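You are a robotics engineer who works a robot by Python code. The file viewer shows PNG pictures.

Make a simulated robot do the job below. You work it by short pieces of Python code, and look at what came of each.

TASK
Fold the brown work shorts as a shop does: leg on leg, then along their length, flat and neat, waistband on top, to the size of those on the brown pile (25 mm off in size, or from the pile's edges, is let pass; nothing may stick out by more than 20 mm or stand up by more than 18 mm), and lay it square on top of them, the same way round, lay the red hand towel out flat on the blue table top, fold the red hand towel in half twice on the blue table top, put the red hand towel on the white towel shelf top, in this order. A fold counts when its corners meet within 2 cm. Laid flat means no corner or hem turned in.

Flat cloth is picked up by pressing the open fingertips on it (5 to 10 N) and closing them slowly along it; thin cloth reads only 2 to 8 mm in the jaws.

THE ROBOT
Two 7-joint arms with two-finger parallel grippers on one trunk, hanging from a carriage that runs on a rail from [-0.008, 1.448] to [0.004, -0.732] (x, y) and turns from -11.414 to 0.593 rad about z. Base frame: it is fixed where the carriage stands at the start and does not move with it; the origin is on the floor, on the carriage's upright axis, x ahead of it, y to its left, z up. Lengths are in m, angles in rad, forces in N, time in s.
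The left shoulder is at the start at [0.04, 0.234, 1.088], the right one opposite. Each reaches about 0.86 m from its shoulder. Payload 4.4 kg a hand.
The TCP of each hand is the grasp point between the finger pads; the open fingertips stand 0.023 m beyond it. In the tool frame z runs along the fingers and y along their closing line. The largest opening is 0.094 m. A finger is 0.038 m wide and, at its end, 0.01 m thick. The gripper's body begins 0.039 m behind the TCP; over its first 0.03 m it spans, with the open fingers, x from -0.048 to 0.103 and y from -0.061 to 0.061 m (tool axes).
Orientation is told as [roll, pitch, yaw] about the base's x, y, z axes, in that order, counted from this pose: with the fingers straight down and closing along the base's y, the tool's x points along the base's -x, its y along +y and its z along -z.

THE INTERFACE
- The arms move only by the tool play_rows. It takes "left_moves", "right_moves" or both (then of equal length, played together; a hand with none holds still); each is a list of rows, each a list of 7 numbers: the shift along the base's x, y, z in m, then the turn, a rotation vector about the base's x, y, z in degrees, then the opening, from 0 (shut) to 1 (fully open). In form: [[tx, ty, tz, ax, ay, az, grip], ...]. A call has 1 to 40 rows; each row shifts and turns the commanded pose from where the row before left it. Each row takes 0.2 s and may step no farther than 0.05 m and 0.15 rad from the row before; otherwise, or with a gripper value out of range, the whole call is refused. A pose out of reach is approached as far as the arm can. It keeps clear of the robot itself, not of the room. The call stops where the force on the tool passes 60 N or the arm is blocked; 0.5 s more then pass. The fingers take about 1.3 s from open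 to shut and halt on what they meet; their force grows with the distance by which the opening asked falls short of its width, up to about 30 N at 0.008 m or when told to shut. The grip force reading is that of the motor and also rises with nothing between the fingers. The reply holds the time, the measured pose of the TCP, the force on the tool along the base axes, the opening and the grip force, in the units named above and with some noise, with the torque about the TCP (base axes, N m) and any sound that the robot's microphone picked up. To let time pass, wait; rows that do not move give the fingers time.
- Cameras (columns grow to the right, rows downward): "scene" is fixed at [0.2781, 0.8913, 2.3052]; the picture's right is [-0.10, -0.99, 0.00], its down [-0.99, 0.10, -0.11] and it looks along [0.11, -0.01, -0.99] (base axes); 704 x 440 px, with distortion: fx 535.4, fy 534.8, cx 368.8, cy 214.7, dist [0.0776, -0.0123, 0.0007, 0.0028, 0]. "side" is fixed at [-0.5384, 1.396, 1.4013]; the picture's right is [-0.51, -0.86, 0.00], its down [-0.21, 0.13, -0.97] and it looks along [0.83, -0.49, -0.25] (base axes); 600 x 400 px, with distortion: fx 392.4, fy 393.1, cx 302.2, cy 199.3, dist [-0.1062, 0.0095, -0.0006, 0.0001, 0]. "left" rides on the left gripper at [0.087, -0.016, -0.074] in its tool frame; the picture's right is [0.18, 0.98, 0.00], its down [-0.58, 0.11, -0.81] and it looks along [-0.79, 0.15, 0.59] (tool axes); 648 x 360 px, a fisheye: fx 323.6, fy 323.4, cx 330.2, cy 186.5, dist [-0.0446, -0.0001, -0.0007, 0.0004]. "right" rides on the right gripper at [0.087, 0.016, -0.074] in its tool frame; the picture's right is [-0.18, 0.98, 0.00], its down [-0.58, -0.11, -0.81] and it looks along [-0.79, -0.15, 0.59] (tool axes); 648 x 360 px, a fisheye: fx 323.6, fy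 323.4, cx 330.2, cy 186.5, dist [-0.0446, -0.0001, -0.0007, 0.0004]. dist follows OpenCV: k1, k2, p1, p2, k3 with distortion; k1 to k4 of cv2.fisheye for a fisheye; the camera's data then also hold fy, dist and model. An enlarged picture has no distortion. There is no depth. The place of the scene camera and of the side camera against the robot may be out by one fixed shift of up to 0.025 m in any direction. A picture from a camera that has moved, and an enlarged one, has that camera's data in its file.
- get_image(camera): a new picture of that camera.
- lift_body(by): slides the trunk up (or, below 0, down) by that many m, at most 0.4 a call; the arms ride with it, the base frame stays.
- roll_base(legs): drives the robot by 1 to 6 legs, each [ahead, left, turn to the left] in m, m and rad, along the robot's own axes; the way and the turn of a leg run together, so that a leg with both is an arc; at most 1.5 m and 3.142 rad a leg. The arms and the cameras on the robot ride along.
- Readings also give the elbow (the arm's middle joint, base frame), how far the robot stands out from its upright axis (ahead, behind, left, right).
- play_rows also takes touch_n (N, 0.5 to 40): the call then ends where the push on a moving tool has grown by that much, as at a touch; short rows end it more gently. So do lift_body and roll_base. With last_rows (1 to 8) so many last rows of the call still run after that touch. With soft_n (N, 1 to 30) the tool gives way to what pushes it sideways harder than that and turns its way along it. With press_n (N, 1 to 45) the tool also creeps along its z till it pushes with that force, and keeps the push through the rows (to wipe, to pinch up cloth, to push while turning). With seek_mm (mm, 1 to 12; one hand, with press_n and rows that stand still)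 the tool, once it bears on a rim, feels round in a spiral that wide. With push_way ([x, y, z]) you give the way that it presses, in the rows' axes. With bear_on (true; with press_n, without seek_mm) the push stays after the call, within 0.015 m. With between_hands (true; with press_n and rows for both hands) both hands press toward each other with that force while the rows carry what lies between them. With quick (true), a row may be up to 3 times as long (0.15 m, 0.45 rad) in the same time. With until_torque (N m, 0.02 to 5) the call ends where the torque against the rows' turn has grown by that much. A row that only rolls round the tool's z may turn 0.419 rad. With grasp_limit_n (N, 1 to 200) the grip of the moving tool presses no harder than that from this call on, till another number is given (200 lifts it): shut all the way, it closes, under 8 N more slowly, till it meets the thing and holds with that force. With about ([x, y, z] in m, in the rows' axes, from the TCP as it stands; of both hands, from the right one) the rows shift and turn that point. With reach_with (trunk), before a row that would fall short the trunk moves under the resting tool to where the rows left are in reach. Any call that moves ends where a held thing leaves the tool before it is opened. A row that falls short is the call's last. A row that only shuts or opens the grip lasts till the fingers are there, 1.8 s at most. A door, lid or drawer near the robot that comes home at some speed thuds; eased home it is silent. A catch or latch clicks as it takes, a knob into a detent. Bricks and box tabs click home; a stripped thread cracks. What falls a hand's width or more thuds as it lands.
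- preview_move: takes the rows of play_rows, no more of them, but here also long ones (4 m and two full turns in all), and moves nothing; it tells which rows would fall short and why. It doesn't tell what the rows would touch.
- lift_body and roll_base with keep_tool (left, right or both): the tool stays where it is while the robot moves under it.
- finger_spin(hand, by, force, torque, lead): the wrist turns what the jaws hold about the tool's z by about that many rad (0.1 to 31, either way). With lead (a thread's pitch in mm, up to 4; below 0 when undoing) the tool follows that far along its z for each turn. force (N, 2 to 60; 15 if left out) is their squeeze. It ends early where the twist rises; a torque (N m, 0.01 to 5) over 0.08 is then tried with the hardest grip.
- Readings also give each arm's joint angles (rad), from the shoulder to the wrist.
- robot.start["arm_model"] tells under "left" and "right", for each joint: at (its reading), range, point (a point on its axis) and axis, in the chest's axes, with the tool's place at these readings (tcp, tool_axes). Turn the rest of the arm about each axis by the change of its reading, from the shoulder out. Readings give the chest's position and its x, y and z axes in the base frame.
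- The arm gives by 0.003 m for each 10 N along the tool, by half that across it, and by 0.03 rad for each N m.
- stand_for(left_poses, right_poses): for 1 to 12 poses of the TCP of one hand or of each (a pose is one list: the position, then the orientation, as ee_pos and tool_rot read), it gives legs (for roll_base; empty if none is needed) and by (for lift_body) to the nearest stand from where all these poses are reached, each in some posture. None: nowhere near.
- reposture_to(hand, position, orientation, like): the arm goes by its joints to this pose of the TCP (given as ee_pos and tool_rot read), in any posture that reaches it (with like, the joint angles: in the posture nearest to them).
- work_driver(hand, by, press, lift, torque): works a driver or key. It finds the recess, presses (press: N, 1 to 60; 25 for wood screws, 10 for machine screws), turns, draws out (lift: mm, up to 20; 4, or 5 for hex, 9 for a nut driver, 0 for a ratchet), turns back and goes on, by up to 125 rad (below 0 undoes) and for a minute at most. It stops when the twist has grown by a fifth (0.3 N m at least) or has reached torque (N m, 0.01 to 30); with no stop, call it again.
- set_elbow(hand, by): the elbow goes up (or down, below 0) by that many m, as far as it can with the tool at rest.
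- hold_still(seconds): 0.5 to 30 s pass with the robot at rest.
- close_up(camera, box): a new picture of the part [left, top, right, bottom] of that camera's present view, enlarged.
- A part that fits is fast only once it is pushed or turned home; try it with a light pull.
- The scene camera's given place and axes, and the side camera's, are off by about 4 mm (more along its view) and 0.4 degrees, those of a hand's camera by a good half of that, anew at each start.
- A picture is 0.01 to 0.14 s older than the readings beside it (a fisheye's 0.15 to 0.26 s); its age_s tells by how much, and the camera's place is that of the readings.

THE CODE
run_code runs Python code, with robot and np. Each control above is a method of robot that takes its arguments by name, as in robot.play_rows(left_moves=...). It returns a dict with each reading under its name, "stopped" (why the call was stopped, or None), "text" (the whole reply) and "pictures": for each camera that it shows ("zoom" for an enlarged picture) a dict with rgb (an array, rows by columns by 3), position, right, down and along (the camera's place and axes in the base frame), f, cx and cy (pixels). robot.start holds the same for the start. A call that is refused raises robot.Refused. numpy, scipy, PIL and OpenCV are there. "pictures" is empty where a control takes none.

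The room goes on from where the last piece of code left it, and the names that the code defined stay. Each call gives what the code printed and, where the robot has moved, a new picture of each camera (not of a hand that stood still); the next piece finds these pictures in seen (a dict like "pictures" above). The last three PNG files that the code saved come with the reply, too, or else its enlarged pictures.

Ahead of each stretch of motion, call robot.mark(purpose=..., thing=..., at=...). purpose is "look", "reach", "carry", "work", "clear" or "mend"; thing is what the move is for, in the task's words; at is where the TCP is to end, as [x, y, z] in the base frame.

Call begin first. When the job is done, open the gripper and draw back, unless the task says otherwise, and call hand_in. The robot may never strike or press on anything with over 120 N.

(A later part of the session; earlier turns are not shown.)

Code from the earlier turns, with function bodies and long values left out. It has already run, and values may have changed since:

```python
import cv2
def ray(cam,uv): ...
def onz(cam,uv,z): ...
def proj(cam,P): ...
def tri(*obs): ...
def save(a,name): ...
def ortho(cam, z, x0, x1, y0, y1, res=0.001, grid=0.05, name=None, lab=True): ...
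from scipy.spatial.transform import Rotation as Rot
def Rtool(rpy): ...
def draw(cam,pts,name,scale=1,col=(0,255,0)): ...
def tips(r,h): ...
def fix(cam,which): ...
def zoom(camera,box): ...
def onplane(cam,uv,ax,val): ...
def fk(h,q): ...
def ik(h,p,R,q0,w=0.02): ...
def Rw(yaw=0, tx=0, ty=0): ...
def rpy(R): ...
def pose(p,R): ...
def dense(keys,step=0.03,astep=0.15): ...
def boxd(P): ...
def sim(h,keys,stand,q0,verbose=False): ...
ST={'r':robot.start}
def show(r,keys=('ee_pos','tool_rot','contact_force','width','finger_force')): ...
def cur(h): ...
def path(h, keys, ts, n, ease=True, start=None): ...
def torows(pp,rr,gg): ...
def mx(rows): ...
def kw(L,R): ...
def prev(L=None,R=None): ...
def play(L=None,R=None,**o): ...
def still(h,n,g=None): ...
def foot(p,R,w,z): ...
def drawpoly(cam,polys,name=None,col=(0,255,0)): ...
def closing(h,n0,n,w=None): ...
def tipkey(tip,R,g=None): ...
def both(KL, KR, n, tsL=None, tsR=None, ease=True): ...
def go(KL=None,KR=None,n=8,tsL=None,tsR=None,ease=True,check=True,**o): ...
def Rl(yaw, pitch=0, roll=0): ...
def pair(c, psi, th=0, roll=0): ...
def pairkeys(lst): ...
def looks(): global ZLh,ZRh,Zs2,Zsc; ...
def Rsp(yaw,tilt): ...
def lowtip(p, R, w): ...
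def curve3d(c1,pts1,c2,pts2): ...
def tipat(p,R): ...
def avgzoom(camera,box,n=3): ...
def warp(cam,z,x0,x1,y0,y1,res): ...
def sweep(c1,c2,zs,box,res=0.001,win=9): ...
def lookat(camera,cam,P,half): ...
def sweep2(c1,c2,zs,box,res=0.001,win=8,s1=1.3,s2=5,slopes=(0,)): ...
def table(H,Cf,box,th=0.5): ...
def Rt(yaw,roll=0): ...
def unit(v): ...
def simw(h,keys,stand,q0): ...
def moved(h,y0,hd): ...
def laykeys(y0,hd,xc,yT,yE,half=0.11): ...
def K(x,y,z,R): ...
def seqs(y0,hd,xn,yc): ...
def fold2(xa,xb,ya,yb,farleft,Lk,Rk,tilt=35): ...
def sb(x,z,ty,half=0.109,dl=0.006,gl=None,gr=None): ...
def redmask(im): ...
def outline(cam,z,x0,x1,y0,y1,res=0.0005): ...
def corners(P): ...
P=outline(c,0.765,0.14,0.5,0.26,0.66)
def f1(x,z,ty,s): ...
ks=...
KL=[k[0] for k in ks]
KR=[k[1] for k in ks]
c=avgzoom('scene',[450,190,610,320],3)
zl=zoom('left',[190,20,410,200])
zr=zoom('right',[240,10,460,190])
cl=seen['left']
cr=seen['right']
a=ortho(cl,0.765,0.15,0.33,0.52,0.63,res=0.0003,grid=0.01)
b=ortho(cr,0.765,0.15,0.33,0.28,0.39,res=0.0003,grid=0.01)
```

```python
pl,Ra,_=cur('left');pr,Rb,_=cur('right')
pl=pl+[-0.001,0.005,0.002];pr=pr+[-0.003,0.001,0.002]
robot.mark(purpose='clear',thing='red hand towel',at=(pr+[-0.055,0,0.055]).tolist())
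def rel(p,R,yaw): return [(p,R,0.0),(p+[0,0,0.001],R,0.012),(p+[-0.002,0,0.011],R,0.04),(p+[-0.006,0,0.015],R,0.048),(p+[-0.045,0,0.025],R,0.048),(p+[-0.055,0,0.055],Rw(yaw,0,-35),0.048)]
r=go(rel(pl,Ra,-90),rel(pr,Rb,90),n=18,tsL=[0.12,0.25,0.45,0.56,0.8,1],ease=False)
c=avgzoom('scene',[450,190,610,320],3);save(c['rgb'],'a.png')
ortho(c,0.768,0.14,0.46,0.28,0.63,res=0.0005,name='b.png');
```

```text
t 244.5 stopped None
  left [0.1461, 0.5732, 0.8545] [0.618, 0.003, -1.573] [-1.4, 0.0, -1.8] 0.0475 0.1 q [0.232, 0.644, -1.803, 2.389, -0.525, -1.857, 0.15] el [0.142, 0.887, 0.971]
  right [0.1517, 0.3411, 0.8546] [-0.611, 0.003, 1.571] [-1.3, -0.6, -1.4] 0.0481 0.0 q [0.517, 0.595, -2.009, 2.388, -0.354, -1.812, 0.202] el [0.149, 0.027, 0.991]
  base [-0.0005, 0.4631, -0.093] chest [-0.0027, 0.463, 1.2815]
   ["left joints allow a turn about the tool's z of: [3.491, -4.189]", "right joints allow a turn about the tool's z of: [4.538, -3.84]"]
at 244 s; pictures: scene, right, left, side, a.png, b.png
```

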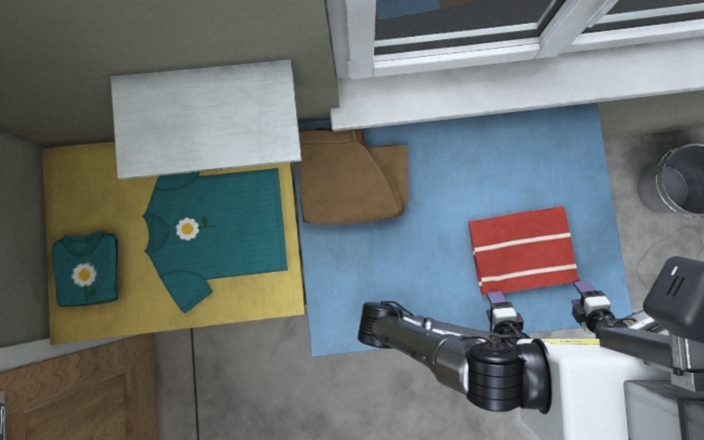

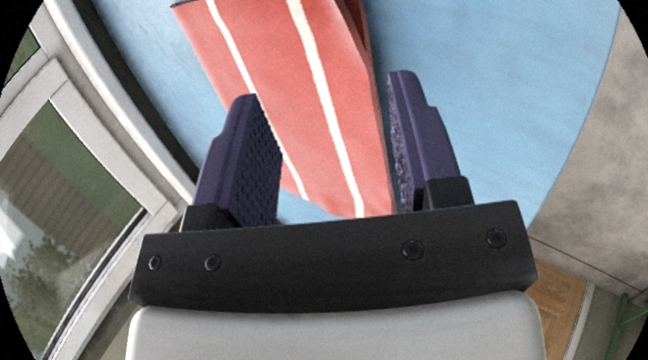

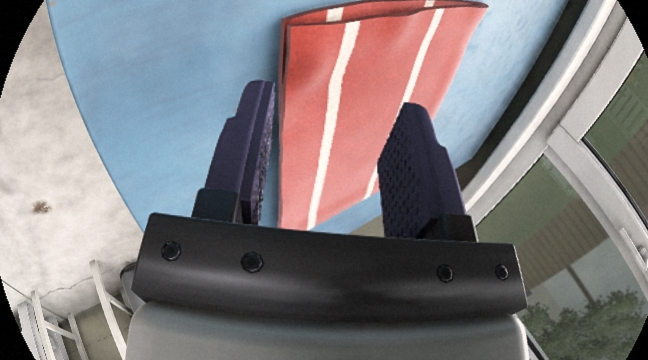

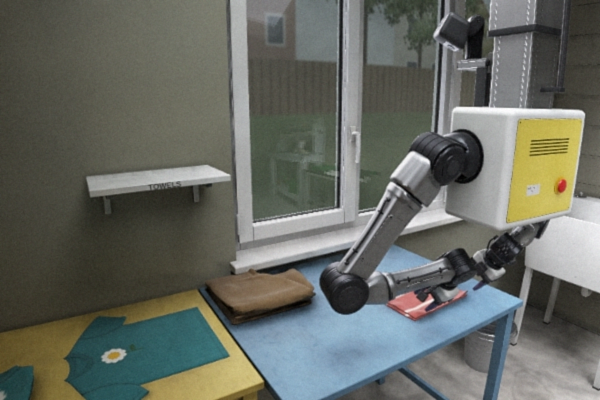

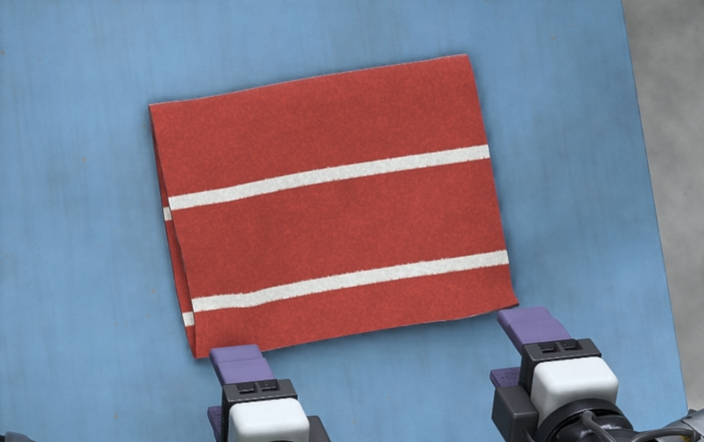

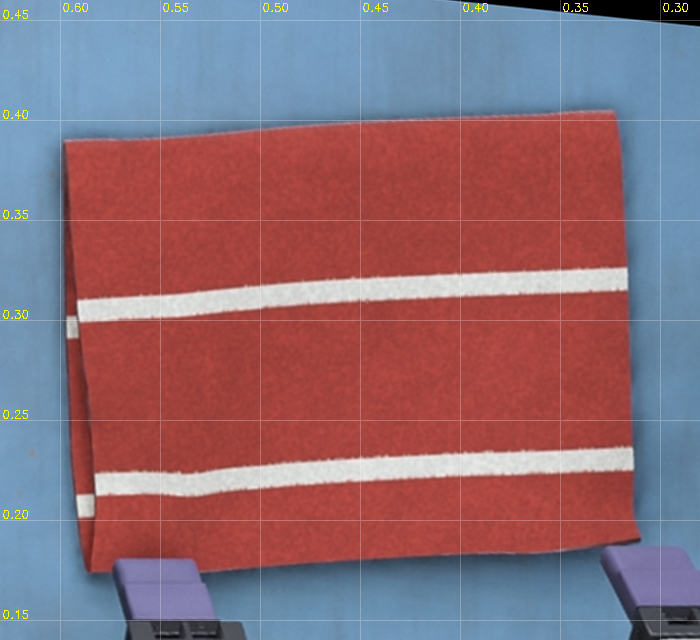

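```python
s=avgzoom('side',[380,280,476,328],4);save(s['rgb'],'a.png')
zl=zoom('left',[260,0,500,120]);zr=zoom('right',[280,0,440,120])
save(zl['rgb'],'b.png');save(zr['rgb'],'c.png')
P=outline(c,0.768,0.19,0.46,0.28,0.63);print(corners(P))
for x in np.arange(0.2,0.4,0.03):
    q=P[abs(P[:,0]-x)<0.002];print(round(x,2),q[:,1].min().round(4),q[:,1].max().round(4))
```

```text
{'FL': [0.389, 0.5975], 'FR': [0.4025, 0.3225], 'NL': [0.1905, 0.59], 'NR': [0.1905, 0.3105]}
0.2 0.3125 0.591
0.23 0.3145 0.594
0.26 0.315 0.5955
0.29 0.316 0.5965
0.32 0.3175 0.597
0.35 0.318 0.5975
0.38 0.3195 0.5975
at 244 s; pictures: a.png, b.png, c.png
```

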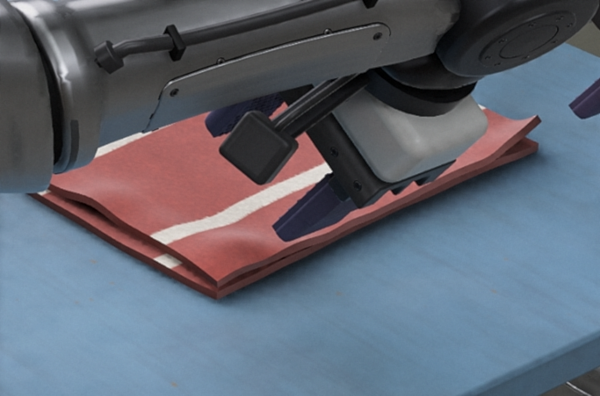

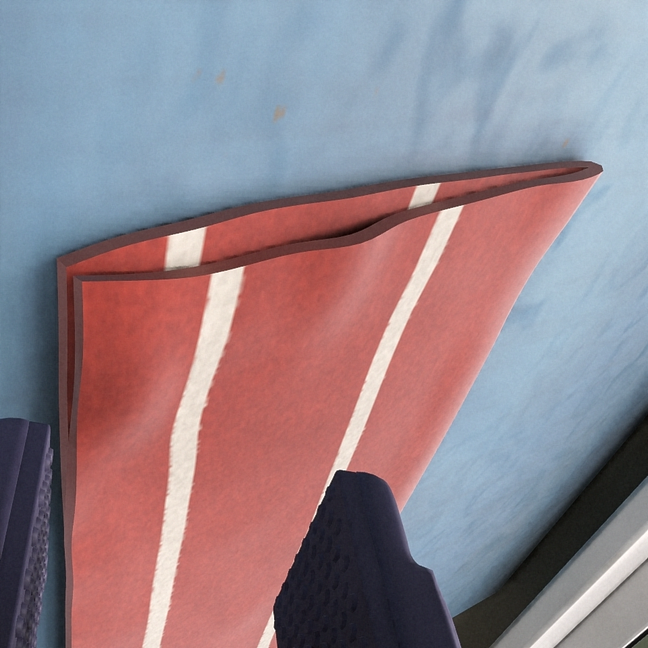

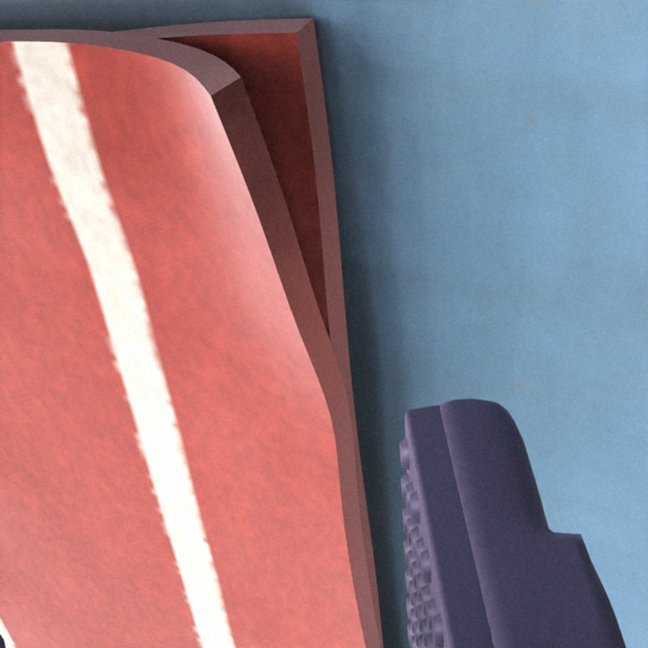

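```python
A2=2.9;U=np.array([np.cos(np.radians(A2)),np.sin(np.radians(A2)),0]);V=np.array([-U[1],U[0],0]);O2=np.array([0.1755,0.586,0])
def R2(h,t,ang=None):
    # t>0: fingers point toward +V
    ang=A2 if ang is None else ang
    return Rot.from_euler('z',ang,degrees=True).as_matrix()@Rw(-180 if h=='left' else 0,t,0)
def k2(h,u,v,z,t,g=None): return tipkey(O2+U*u+V*v+[0,0,z],R2(h,t),g)
UU={'left':0.193,'right':0.022}
def seq2(h,tend=42):
    u=UU[h]
    ks=[cur(h)[:2]]
    ks+= [tipkey([0.26,0.58,0.85],Rw(-130,0,-15))[:2]] if h=='left' else [tipkey([0.18,0.43,0.85],Rw(50,0,-15))[:2]]
    for v,z,t in[(-0.018,0.82,-5),(-0.018,0.765,-5),(-0.036,0.765,-11),(-0.136,0.86,15),(-0.232,0.79,tend),(-0.28,0.82,tend),(-0.25,0.87,20),(-0.15,0.83,-5),(-0.15,0.77,-10),(-0.17,0.93,0)]:
        ks.append(k2(h,u,v,z,t)[:2])
    return ks
r=ST['r'];qL0=r['left_joint angles'];qR0=r['right_joint angles']
for st in[(0.463,-0.093,1.282),(0.463,-0.25,1.282),(0.52,-0.3,1.282),(0.55,-0.45,1.282),(0.6,-0.6,1.282),(0.5,-0.35,1.282)]:
    out=[]
    for h,q in(('left',qL0),('right',qR0)):
        ks=seq2(h);ks[0]=moved(h,st[0],st[1]);out.append(simw(h,ks,st,q))
    print(st,'\n  L',out[0],'\n  R',out[1])
```

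```text
(0.463, -0.093, 1.282) 
  L (array([0.005, 0.017, 0.084, 0.   , 0.971]), array([ 0.86,  0.29, -1.29,  1.95,  0.94, -1.83, -1.52]), np.float64(0.302), np.float64(0.68)) 
  R (array([0.   , 0.   , 0.072, 0.   , 0.917]), array([ 0.67,  0.33, -1.46,  2.4 ,  0.79, -2.01,  1.69]), np.float64(0.312), np.float64(0.524))
(0.463, -0.25, 1.282) 
  L (array([0.   , 0.   , 0.081, 0.039, 0.971]), array([ 1.11,  0.49, -1.57,  2.07,  1.11, -1.57, -1.26]), np.float64(0.292), np.float64(0.654)) 
  R (array([0.   , 0.   , 0.073, 0.   , 0.91 ]), array([ 0.69,  0.23, -1.48,  2.32,  0.8 , -2.01,  1.57]), np.float64(0.319), np.float64(0.538))
(0.52, -0.3, 1.282) 
  L (array([0.001, 0.005, 0.082, 0.   , 0.971]), array([ 0.89,  0.36, -1.31,  1.97,  0.98, -1.79, -1.33]), np.float64(0.303), np.float64(0.689)) 
  R (array([0.   , 0.   , 0.079, 0.   , 0.916]), array([ 0.65,  0.37, -1.39,  2.39,  0.79, -2.01,  1.41]), np.float64(0.318), np.float64(0.506))
(0.55, -0.45, 1.282) 
  L (array([0.   , 0.   , 0.081, 0.073, 0.971]), array([ 1.02,  0.47, -1.45,  2.01,  1.07, -1.65, -1.15]), np.float64(0.303), np.float64(0.687)) 
  R (array([0.   , 0.   , 0.083, 0.   , 0.915]), array([ 0.65,  0.35, -1.36,  2.34,  0.8 , -2.01,  1.21]), np.float64(0.318), np.float64(0.502))
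(0.6, -0.6, 1.282) 
  L (array([0.   , 0.   , 0.081, 0.045, 0.971]), array([ 0.98,  0.5 , -1.37,  1.98,  1.06, -1.68, -1.09]), np.float64(0.307), np.float64(0.7)) 
  R (array([0.   , 0.   , 0.089, 0.   , 0.921]), array([ 0.64,  0.36, -1.27,  2.29,  0.8 , -2.01,  0.96]), np.float64(0.318), np.float64(0.498))
(0.5, -0.35, 1.282) 
  L (array([0.   , 0.   , 0.08 , 0.047, 0.971]), array([ 1.07,  0.49, -1.52,  2.06,  1.09, -1.61, -1.2 ]), np.float64(0.294), np.float64(0.665)) 
  R (array([0.   , 0.   , 0.077, 0.   , 0.912]), array([ 0.68,  0.28, -1.44,  2.33,  0.8 , -2.01,  1.42]), np.float64(0.319), np.float64(0.522))
at 244 s; pictures: none, as the robot has not moved
```

```python
def longrows(h,ks):
    P=[cur(h)[0]]+[k[0] for k in ks];Rs=[cur(h)[1]]+[k[1] for k in ks]
    return [list(map(float,np.r_[P[i+1]-P[i],np.degrees(Rot.from_matrix(Rs[i+1]@Rs[i].T).as_rotvec()),0.45])) for i in range(len(ks))]
L=longrows('left',seq2('left')[1:]);R=longrows('right',seq2('right')[1:])
print(robot.preview_move(left_moves=L,right_moves=R)['text'])
```

```text
left hand would fall short: row 7 (row 7: the arm would meet the robot's body; short by 0.014 m and 0.0 rad; another posture of the arm reaches the last pose; with reach_with the robot looks for a place from which the rows are in reach)
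at 244 s; pictures: scene, side
```

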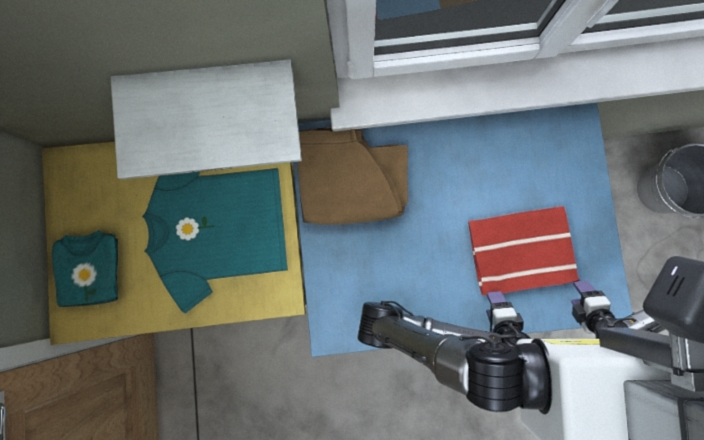

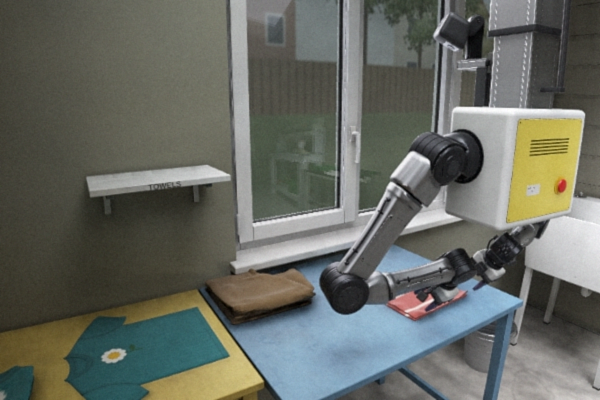

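```python
robot.mark(purpose='reach',thing='left edge of the red hand towel',at=k2('right',UU['right'],-0.018,0.79,-5)[0].tolist())
r=show(robot.roll_base(legs=[[0,0,-0.17]]))
L=longrows('left',seq2('left',45)[1:]);R=longrows('right',seq2('right',45)[1:])
t=robot.preview_move(left_moves=L,right_moves=R)['text'];print(t)
if 'every row' in t and not r['stopped']:
    KL=[tipkey([0.28,0.575,0.845],Rw(-138,0,-13),0.046),k2('left',UU['left'],-0.018,0.815,-5,0.044),k2('left',UU['left'],-0.018,0.792,-5,0.044)]
    KR=[tipkey([0.165,0.43,0.845],Rw(42,0,-13),0.046),k2('right',UU['right'],-0.018,0.815,-5,0.044),k2('right',UU['right'],-0.018,0.792,-5,0.044)]
    r=go(KL,KR,n=17,tsL=[0.45,0.88,1])
    cl=robot.get_image(camera='left')['pictures']['left'];cr=robot.get_image(camera='right')['pictures']['right']
    a=ortho(cl,0.768,0.31,0.42,0.51,0.64,res=0.00025,grid=0.01);b=ortho(cr,0.768,0.15,0.26,0.51,0.64,res=0.00025,grid=0.01);save(np.vstack([a[:435,:515],b[:435,:515]]),'a.png')
```

```text
t 245.7 stopped None
  left [0.1626, 0.5469, 0.8544] [0.62, 0.004, -1.742] [-0.9, -0.1, -0.9] 0.0475 0.1 q [0.232, 0.646, -1.803, 2.389, -0.527, -1.855, 0.152] el [0.212, 0.857, 0.971]
  right [0.1288, 0.3166, 0.8544] [-0.613, 0.0, 1.4] [-0.6, -0.4, -0.2] 0.0481 0.1 q [0.517, 0.597, -2.011, 2.388, -0.356, -1.808, 0.204] el [0.072, 0.007, 0.9919]
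  base [-0.0013, 0.4642, -0.26] chest [-0.0026, 0.4632, 1.2815]
every row is in reach
t 250.8 stopped None
  left [0.3691, 0.5794, 0.8151] [0.084, 0.0, -3.091] [-1.0, -2.7, 2.0] 0.0446 0.1 q [0.911, 0.885, -1.768, 2.054, 0.813, -1.11, -1.464] el [0.361, 0.889, 1.116]
  right [0.1986, 0.5711, 0.8148] [-0.087, 0.002, 0.054] [0.5, -0.3, 1.3] 0.0439 0.1 q [0.663, -0.164, -1.827, 1.656, 0.684, -1.693, 1.613] el [0.21, 0.259, 0.989]
  base [-0.0013, 0.4641, -0.26] chest [-0.0027, 0.4633, 1.2812]
   ["left joints allow a turn about the tool's z of: [1.92, -5.585]", "right joints allow a turn about the tool's z of: [1.92, -4.887]"]
at 251 s; pictures: scene, right, left, side, a.png
```

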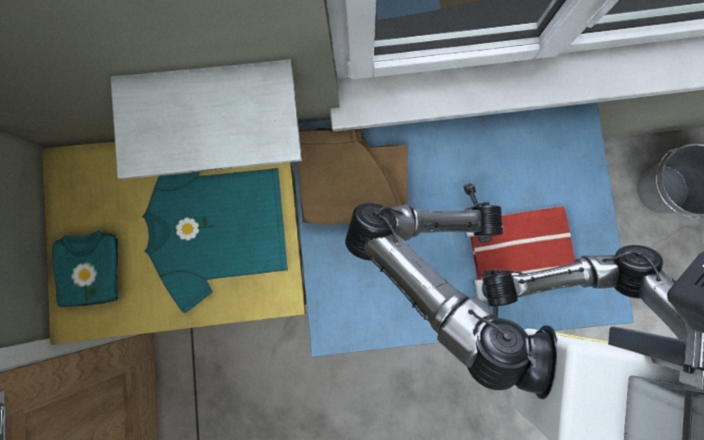

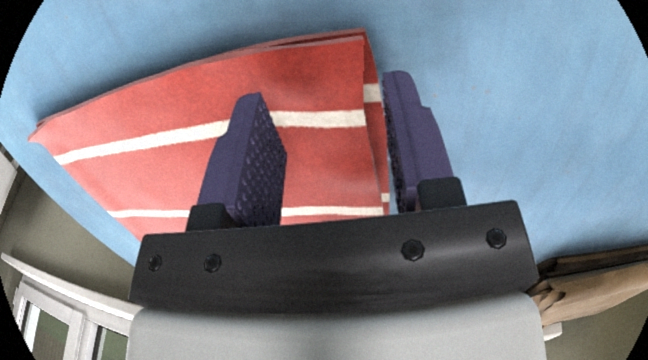

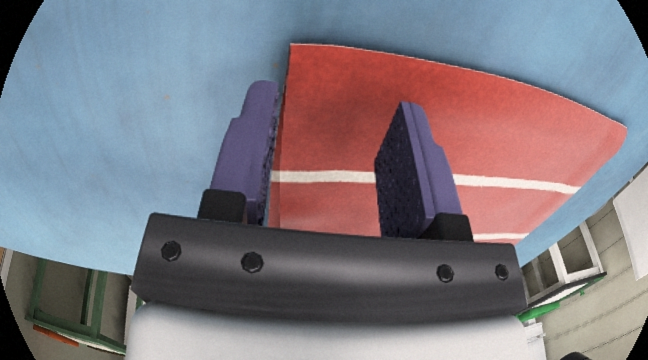

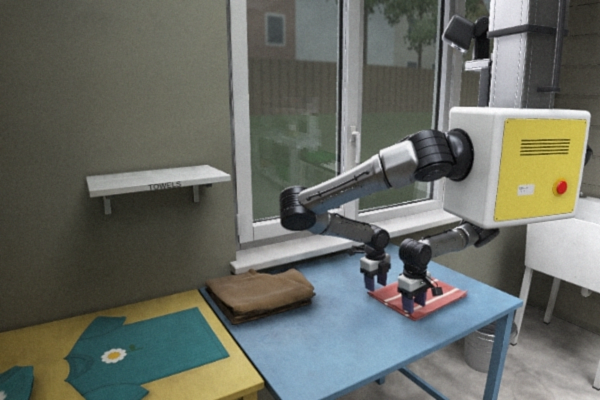

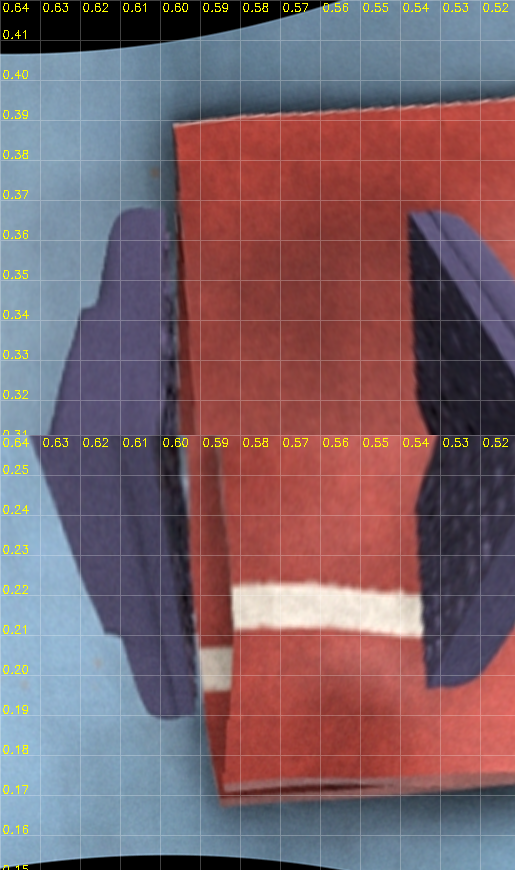

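```python
UU={'left':0.193,'right':0.019}
robot.mark(purpose='reach',thing='left edge of the red hand towel',at=k2('right',UU['right'],-0.016,0.77,-5)[0].tolist())
r=go([k2('left',UU['left'],-0.0185,0.771,-5,0.044)],[k2('right',UU['right'],-0.0165,0.771,-5,0.044)],n=3)
def sweep(h,w0,w1,n,t0,t1,Vd,Rf,n0=4,n1=2):
    # shut while the inner finger stays put: the tip's middle moves along Vd, the hand leans on from t0 to t1
    g0=w0/0.094;rows=[[0,0,0,0,0,0,g0]]*n0;m=int(round(n*(w0-w1)/w0))
    for i in range(n):
        a,b=min(i/m,1),min((i+1)/m,1);Ra,Rb=Rf(h,t0+(t1-t0)*a),Rf(h,t0+(t1-t0)*b)
        d=Vd*(w0-w1)/2*(b-a)-0.023*(Rb[:,2]-Ra[:,2])
        rows=rows+[list(map(float,np.r_[d,np.degrees(Rot.from_matrix(Rb@Ra.T).as_rotvec()),g0*(1-(i+1)/n)]))]
    return rows+[[0,0,0,0,0,0,0.0]]*n1
if not r['stopped']:
    robot.mark(purpose='work',thing='pinch both layers of the red hand towel',at=k2('right',UU['right'],-0.034,0.766,-9)[0].tolist())
    r=play(sweep('left',0.044,0.009,12,-5,-9,-V,R2),sweep('right',0.044,0.009,12,-5,-9,-V,R2),press_n=8,grasp_limit_n=25)
    save(np.hstack([zoom('left',[260,20,420,150])['rgb'],zoom('right',[240,20,400,150])['rgb']]),'a.png')
```

```text
t 251.8 stopped None
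  left [0.3688, 0.5795, 0.7939] [0.094, -0.002, -3.091] [-0.4, -2.4, 3.6] 0.0446 0.1 q [0.878, 0.866, -1.775, 1.998, 0.791, -1.061, -1.475] el [0.358, 0.884, 1.107]
  right [0.1955, 0.5729, 0.794] [-0.089, 0.002, 0.047] [0.9, -1.2, 0.9] 0.0439 0.0 q [0.635, -0.168, -1.847, 1.602, 0.658, -1.651, 1.604] el [0.202, 0.261, 0.983]
  base [-0.0013, 0.4641, -0.26] chest [-0.0027, 0.4633, 1.2812]
   ["left joints allow a turn about the tool's z of: [2.094, -5.585]", "right joints allow a turn about the tool's z of: [1.92, -4.887]"]
t 255.6 stopped None
  left [0.3708, 0.5635, 0.788] [0.162, -0.003, -3.095] [-2.4, -0.1, 6.7] 0.0104 19.9 q [0.859, 0.845, -1.759, 1.97, 0.782, -0.993, -1.482] el [0.358, 0.878, 1.099]
  right [0.1966, 0.5579, 0.7879] [-0.15, -0.005, 0.044] [-0.7, 0.4, 8.3] 0.0072 24.9 q [0.637, -0.154, -1.859, 1.6, 0.651, -1.693, 1.607] el [0.201, 0.256, 0.982]
  base [-0.0013, 0.4641, -0.26] chest [-0.0025, 0.4638, 1.2813]
   ["left joints allow a turn about the tool's z of: [2.094, -5.585]", "right joints allow a turn about the tool's z of: [1.92, -4.887]"]
at 256 s; pictures: scene, right, left, side, a.png
```

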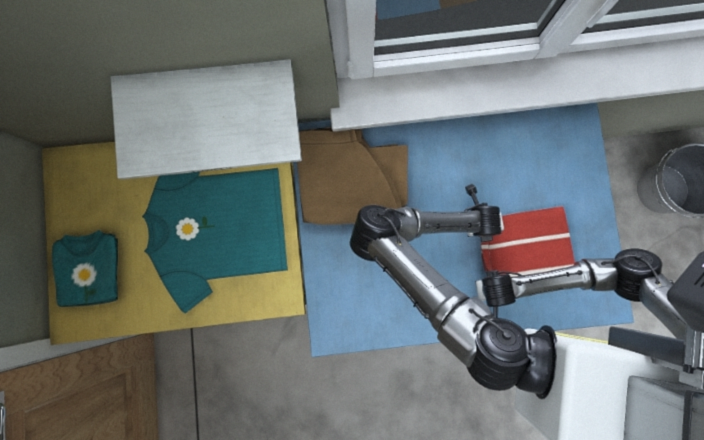

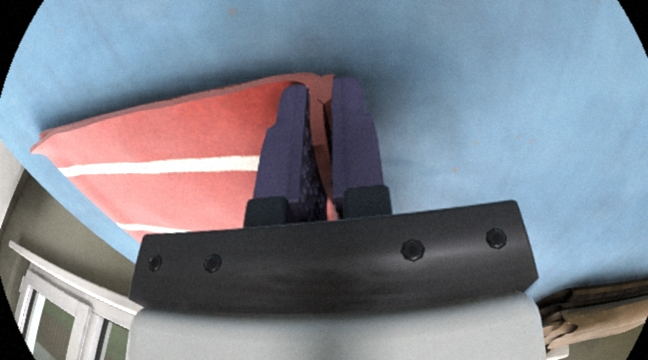

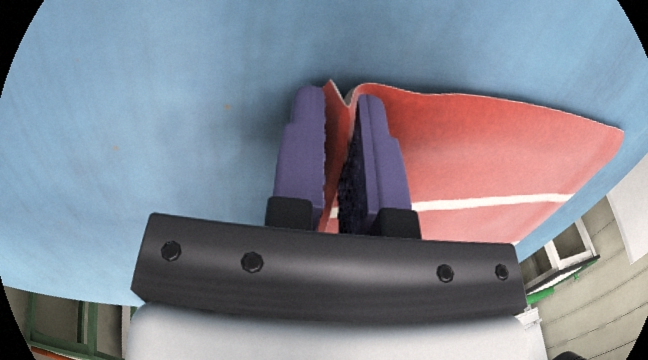

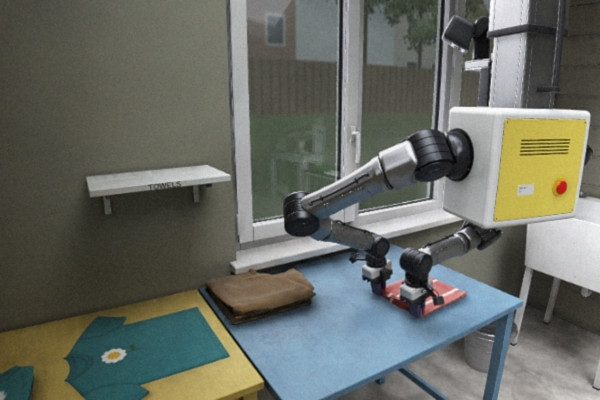

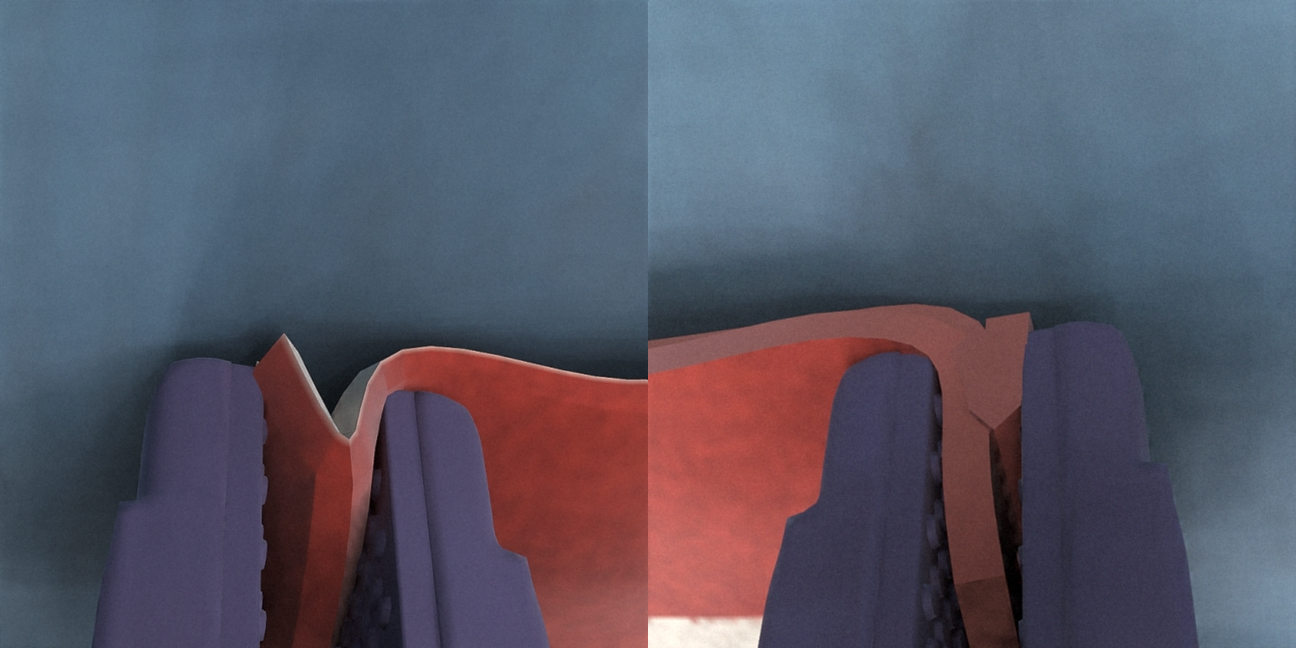

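```python
keys=[(-0.049,0.795,-3),(-0.098,0.842,12),(-0.148,0.852,26),(-0.198,0.823,40),(-0.228,0.789,45)]
KL=[k2('left',UU['left']+0.001,v,z,t) for v,z,t in keys];KR=[k2('right',UU['right'],v-0.0,z,t) for v,z,t in keys]
robot.mark(purpose='work',thing='second fold of the red hand towel',at=KR[-1][0].tolist())
r=go(KL,KR,n=24,tsL=[0.16,0.42,0.6,0.82,1])
c=avgzoom('scene',[470,190,610,310],3);save(c['rgb'],'a.png')
cl=robot.get_image(camera='left')['pictures']['left'];cr=robot.get_image(camera='right')['pictures']['right']
a=ortho(cl,0.768,0.33,0.43,0.28,0.48,res=0.00025,grid=0.01);b=ortho(cr,0.765,0.15,0.25,0.28,0.48,res=0.00025,grid=0.01);save(np.vstack([a[:395,:795],b[:395,:795]]),'b.png')
save(np.hstack([zoom('left',[240,10,460,190])['rgb'],zoom('right',[190,10,410,190])['rgb']]),'c.png')
```

```text
t 260.8 stopped None
  left [0.3803, 0.3509, 0.8033] [-0.785, 0.01, -3.089] [-2.7, -1.6, 1.8] 0.0081 30.1 q [1.065, -0.166, -2.019, 1.023, 1.363, -1.815, -1.456] el [0.375, 0.513, 1.092]
  right [0.2062, 0.3398, 0.8023] [0.782, 0.002, 0.056] [-0.4, -2.0, 1.6] 0.0068 23.9 q [0.7, 0.754, -1.745, 1.995, 1.173, -0.552, 0.791] el [0.095, -0.047, 1.053]
  base [-0.0013, 0.4641, -0.26] chest [-0.0027, 0.4631, 1.2811]
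   ["left joints allow a turn about the tool's z of: [1.396, -4.538]", "right joints allow a turn about the tool's z of: [2.443, -5.934]"]
at 261 s; pictures: scene, right, left, side, a.png, b.png, c.png
```

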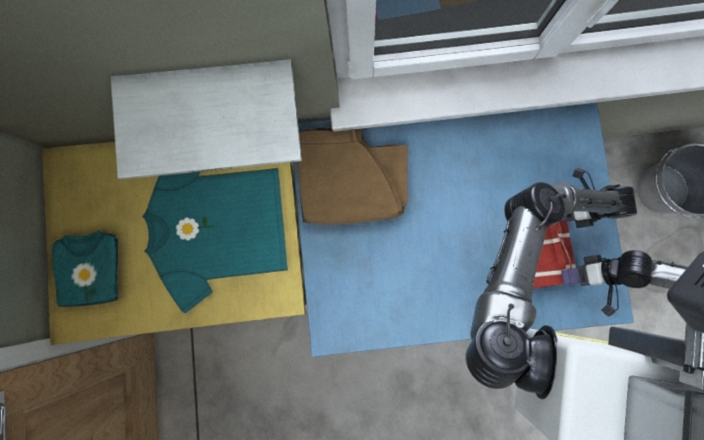

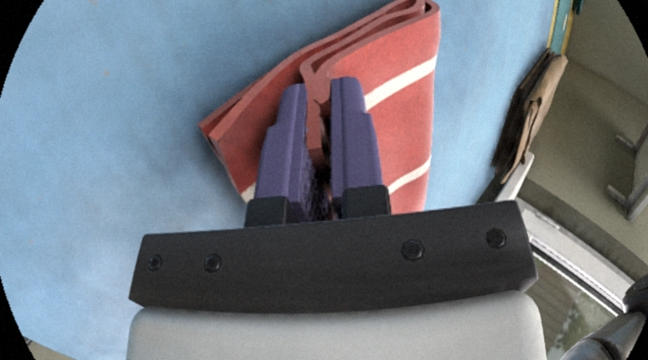

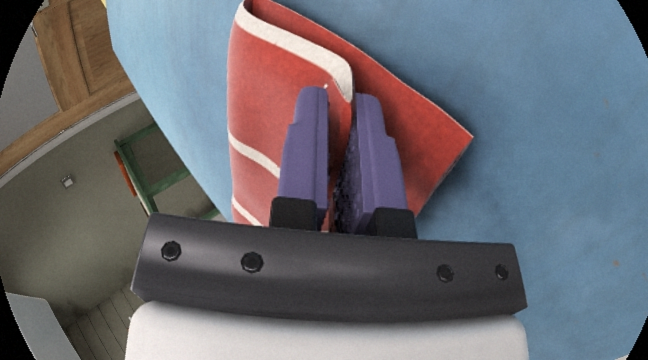

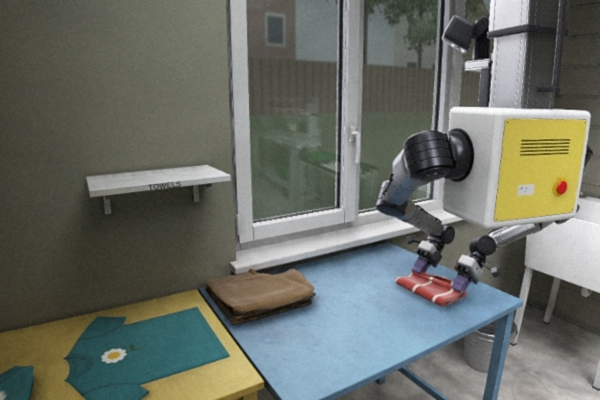

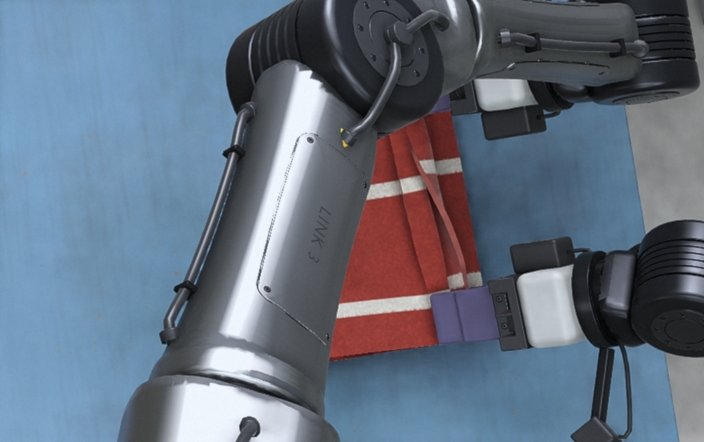

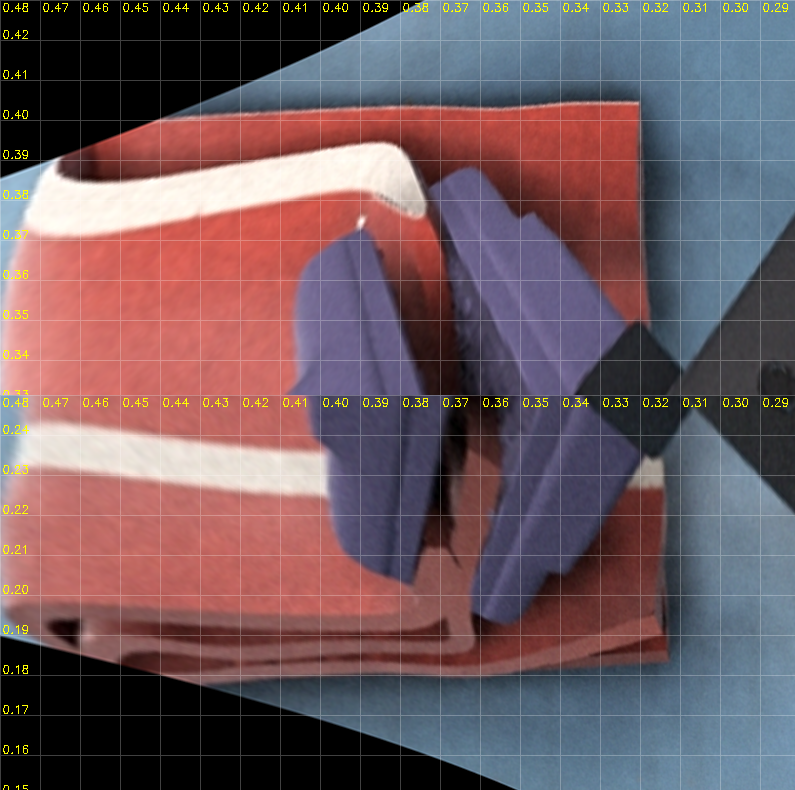

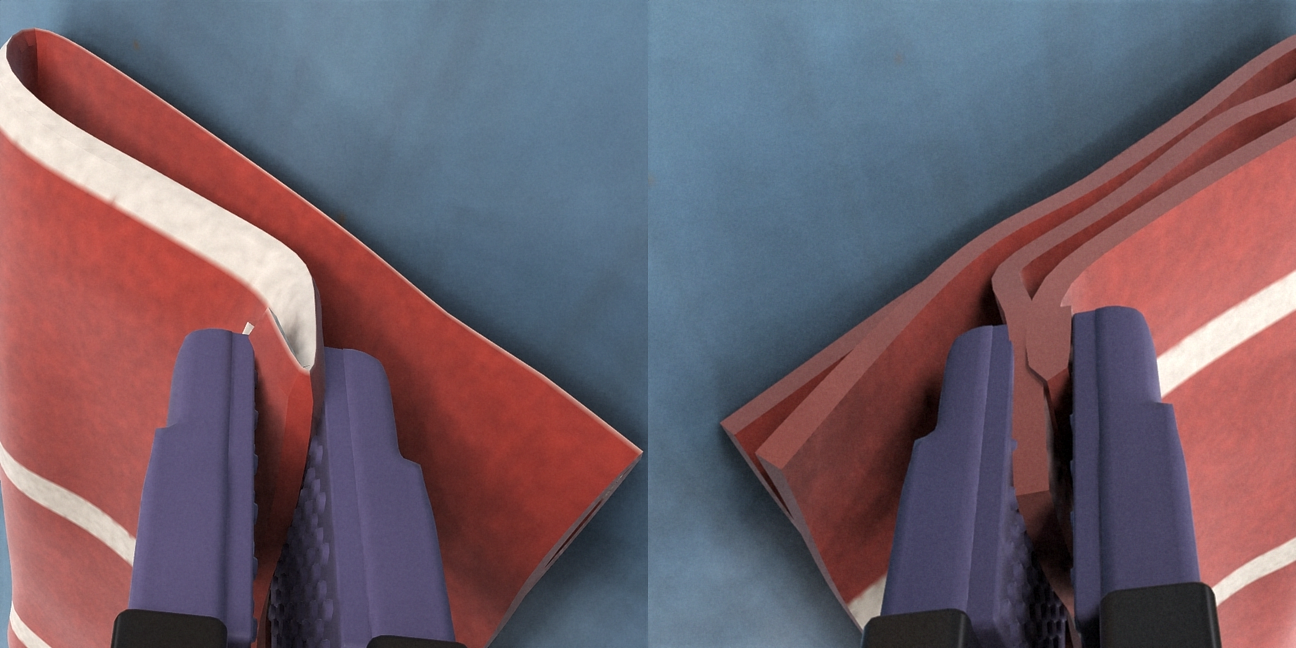

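```python
pl,Ra,_=cur('left');pr,Rb,_=cur('right');Z=np.array([0,0,1.])
pl=pl-V*0.006+Z*0.001;pr=pr-V*0.004+Z*0.002+U*0.001
def rel2(h,p,R): return [(p,R,0.0),(p+Z*0.001,R,0.014),(p-V*0.002+Z*0.011,R,0.042),(p-V*0.006+Z*0.015,R,0.05),(p-V*0.048+Z*0.027,R,0.05),(p-V*0.05+Z*0.06,R2(h,28),0.05)]
robot.mark(purpose='clear',thing='red hand towel',at=(pr-V*0.05+Z*0.06).tolist())
r=go(rel2('left',pl,Ra),rel2('right',pr,Rb),n=18,tsL=[0.12,0.25,0.45,0.56,0.8,1],ease=False)
c=avgzoom('scene',[490,195,600,300],3);save(c['rgb'],'a.png')
s=avgzoom('side',[385,262,481,318],4);save(s['rgb'],'b.png')
```

```text
t 270.5 stopped None
  left [0.3831, 0.2953, 0.8649] [-0.49, -0.007, -3.095] [-2.4, -0.8, 1.0] 0.0493 0.1 q [1.18, -0.119, -1.883, 1.223, 1.372, -1.689, -1.389] el [0.403, 0.521, 1.132]
  right [0.2097, 0.2868, 0.8637] [0.489, -0.007, 0.047] [-0.4, -1.6, 1.3] 0.0499 0.0 q [0.829, 0.869, -1.717, 2.244, 0.941, -0.908, 1.11] el [0.094, -0.08, 1.098]
  base [-0.0013, 0.4641, -0.26] chest [-0.0027, 0.4633, 1.2808]
   ["left joints allow a turn about the tool's z of: [1.571, -4.538]", "right joints allow a turn about the tool's z of: [2.967, -4.887]"]
at 270 s; pictures: scene, right, left, side, a.png, b.png
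```

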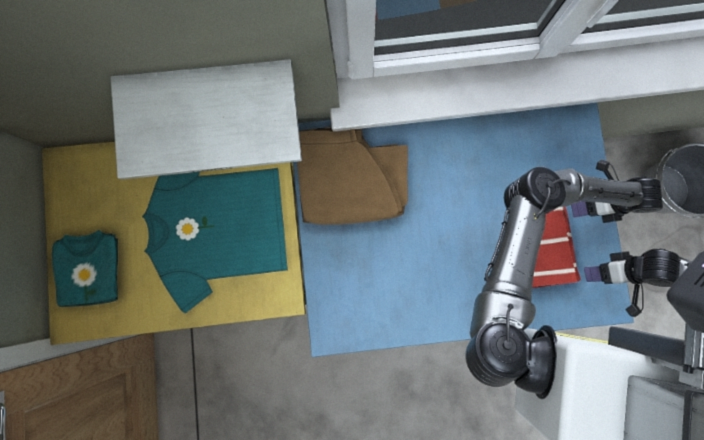

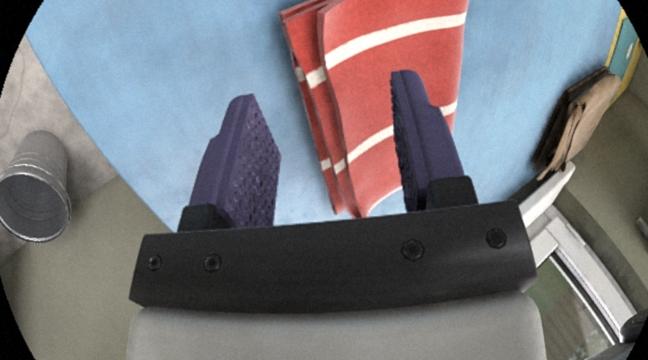

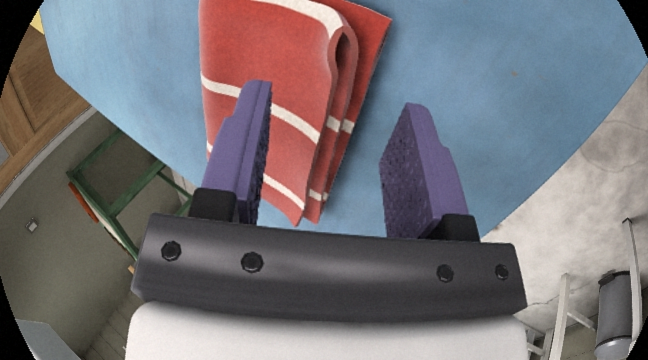

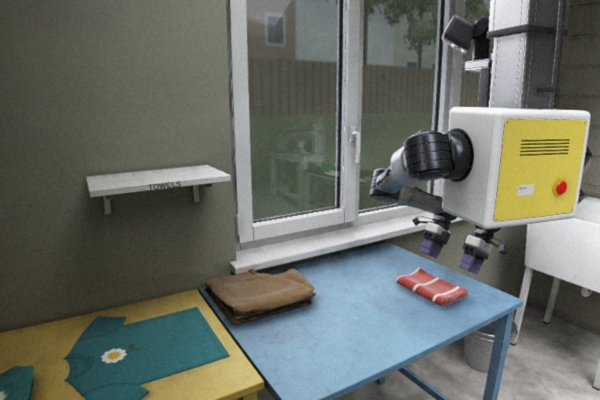

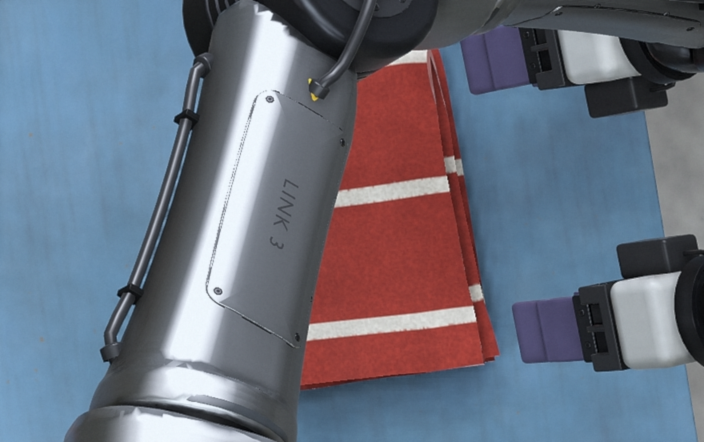

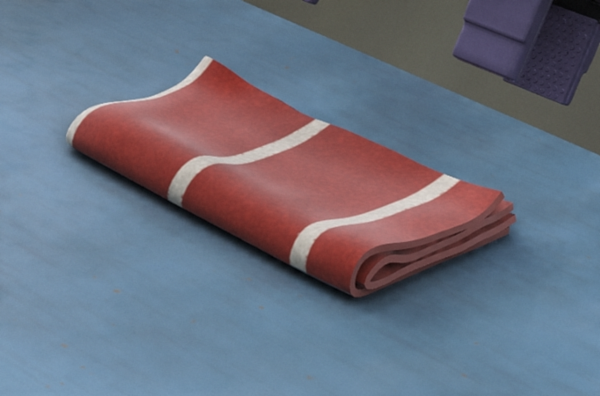

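```python
zr=zoom('right',[262,0,362,100]);save(zr['rgb'],'a.png')
zl=zoom('left',[305,0,415,110]);save(zl['rgb'],'b.png')
s2=avgzoom('side',[425,278,485,312],6);c2=avgzoom('scene',[545,255,600,295],6)
save(np.vstack([cv2.resize(s2['rgb'],None,fx=1,fy=1)[:,:600],c2['rgb'][:,:600]]),'c.png');print(s2['rgb'].shape,c2['rgb'].shape)
```

```text
(396, 600, 3) (442, 704, 3)
at 270 s; pictures: a.png, b.png, c.png
```

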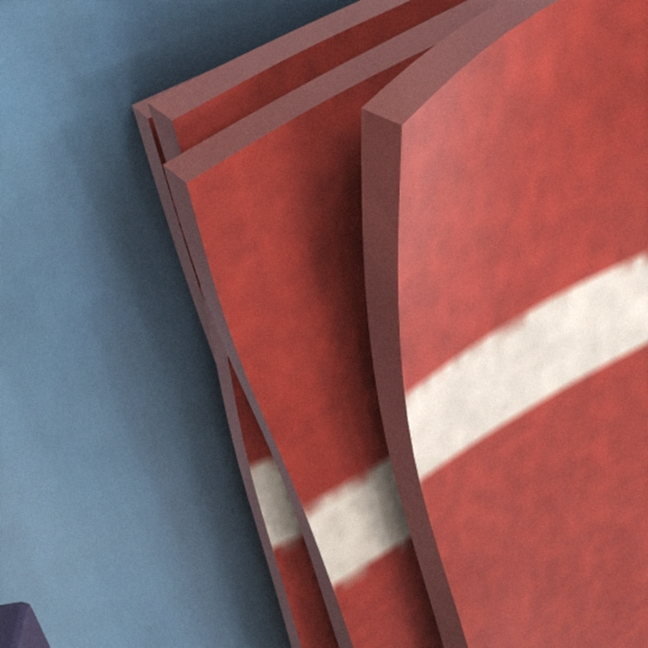

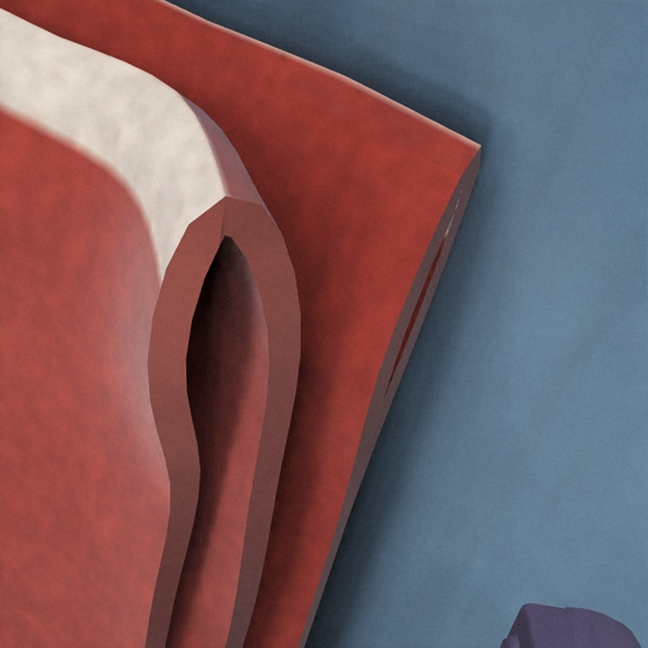

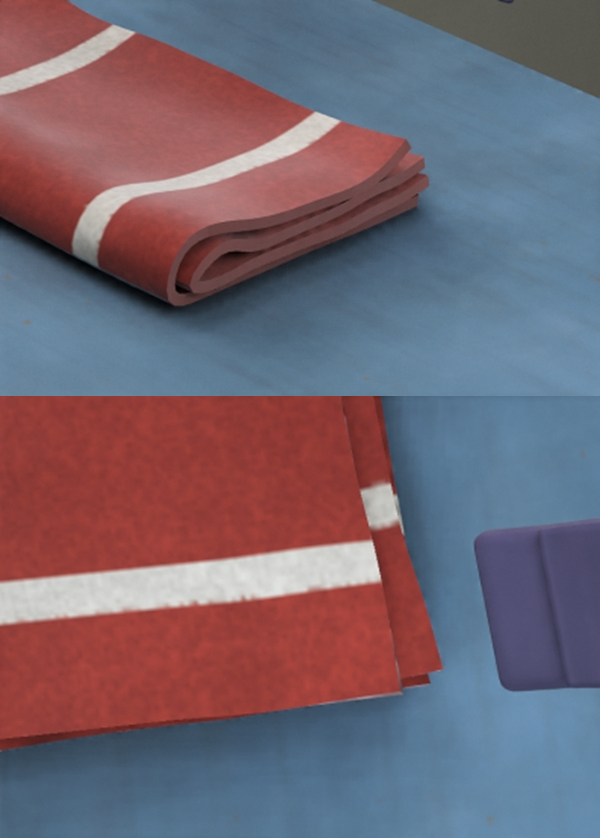

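```python
print('L4',tri((zr,(382,117)),(s2,(408,144))),tri((zr,(402,124)),(s2,(405,139)),(c2,(401,296))))
print('L3',tri((zr,(176,173)),(s2,(425,163))),tri((zr,(188,182)),(s2,(424,158)),(c2,(442,273))))
print('L2',tri((zr,(160,111)),(s2,(429,181))),tri((zr,(170,120)),(s2,(428,177)),(c2,(429,287))))
print('L1',tri((zr,(140,110)),(s2,(417,203))),onz(zr,(133,104),0.760),onz(s2,(417,207),0.760))
print('far top',tri((zl,(225,200)),(s,(207,57))),'far bottom',onz(zl,(481,146),0.766),onz(zl,(481,146),0.77))
for uv in[(356,297),(72,150),(180,205),(300,270)]: print(uv,onz(s,uv,0.762))
```

```text
L4 (array([0.1861, 0.3256, 0.7906]), [0.0022, 0.0022]) (array([0.1868, 0.3269, 0.7923]), [0.0025, 0.0022, 0.0004])
L3 (array([0.1897, 0.3093, 0.7774]), [0.0021, 0.0021]) (array([0.1905, 0.3101, 0.7787]), [0.0024, 0.0019, 0.0009])
L2 (array([0.1862, 0.3108, 0.7723]), [0.0022, 0.0022]) (array([0.187 , 0.3116, 0.7732]), [0.0024, 0.002, 0.0011])
L1 (array([0.1892, 0.3117, 0.7624]), [0.0022, 0.0022]) [0.1871 0.3108 0.76  ] [0.1929 0.3094 0.76  ]
far top (array([0.3993, 0.3314, 0.7938]), [0.0011, 0.0011]) far bottom [0.4025 0.3134 0.766 ] [0.4041 0.3125 0.77  ]
(356, 297) [0.188  0.4426 0.762 ]
(72, 150) [0.394 0.451 0.762]
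(180, 205) [0.3102 0.4467 0.762 ]
(300, 270) [0.2231 0.4458 0.762 ]
at 270 s; pictures: none, as the robot has not moved
```

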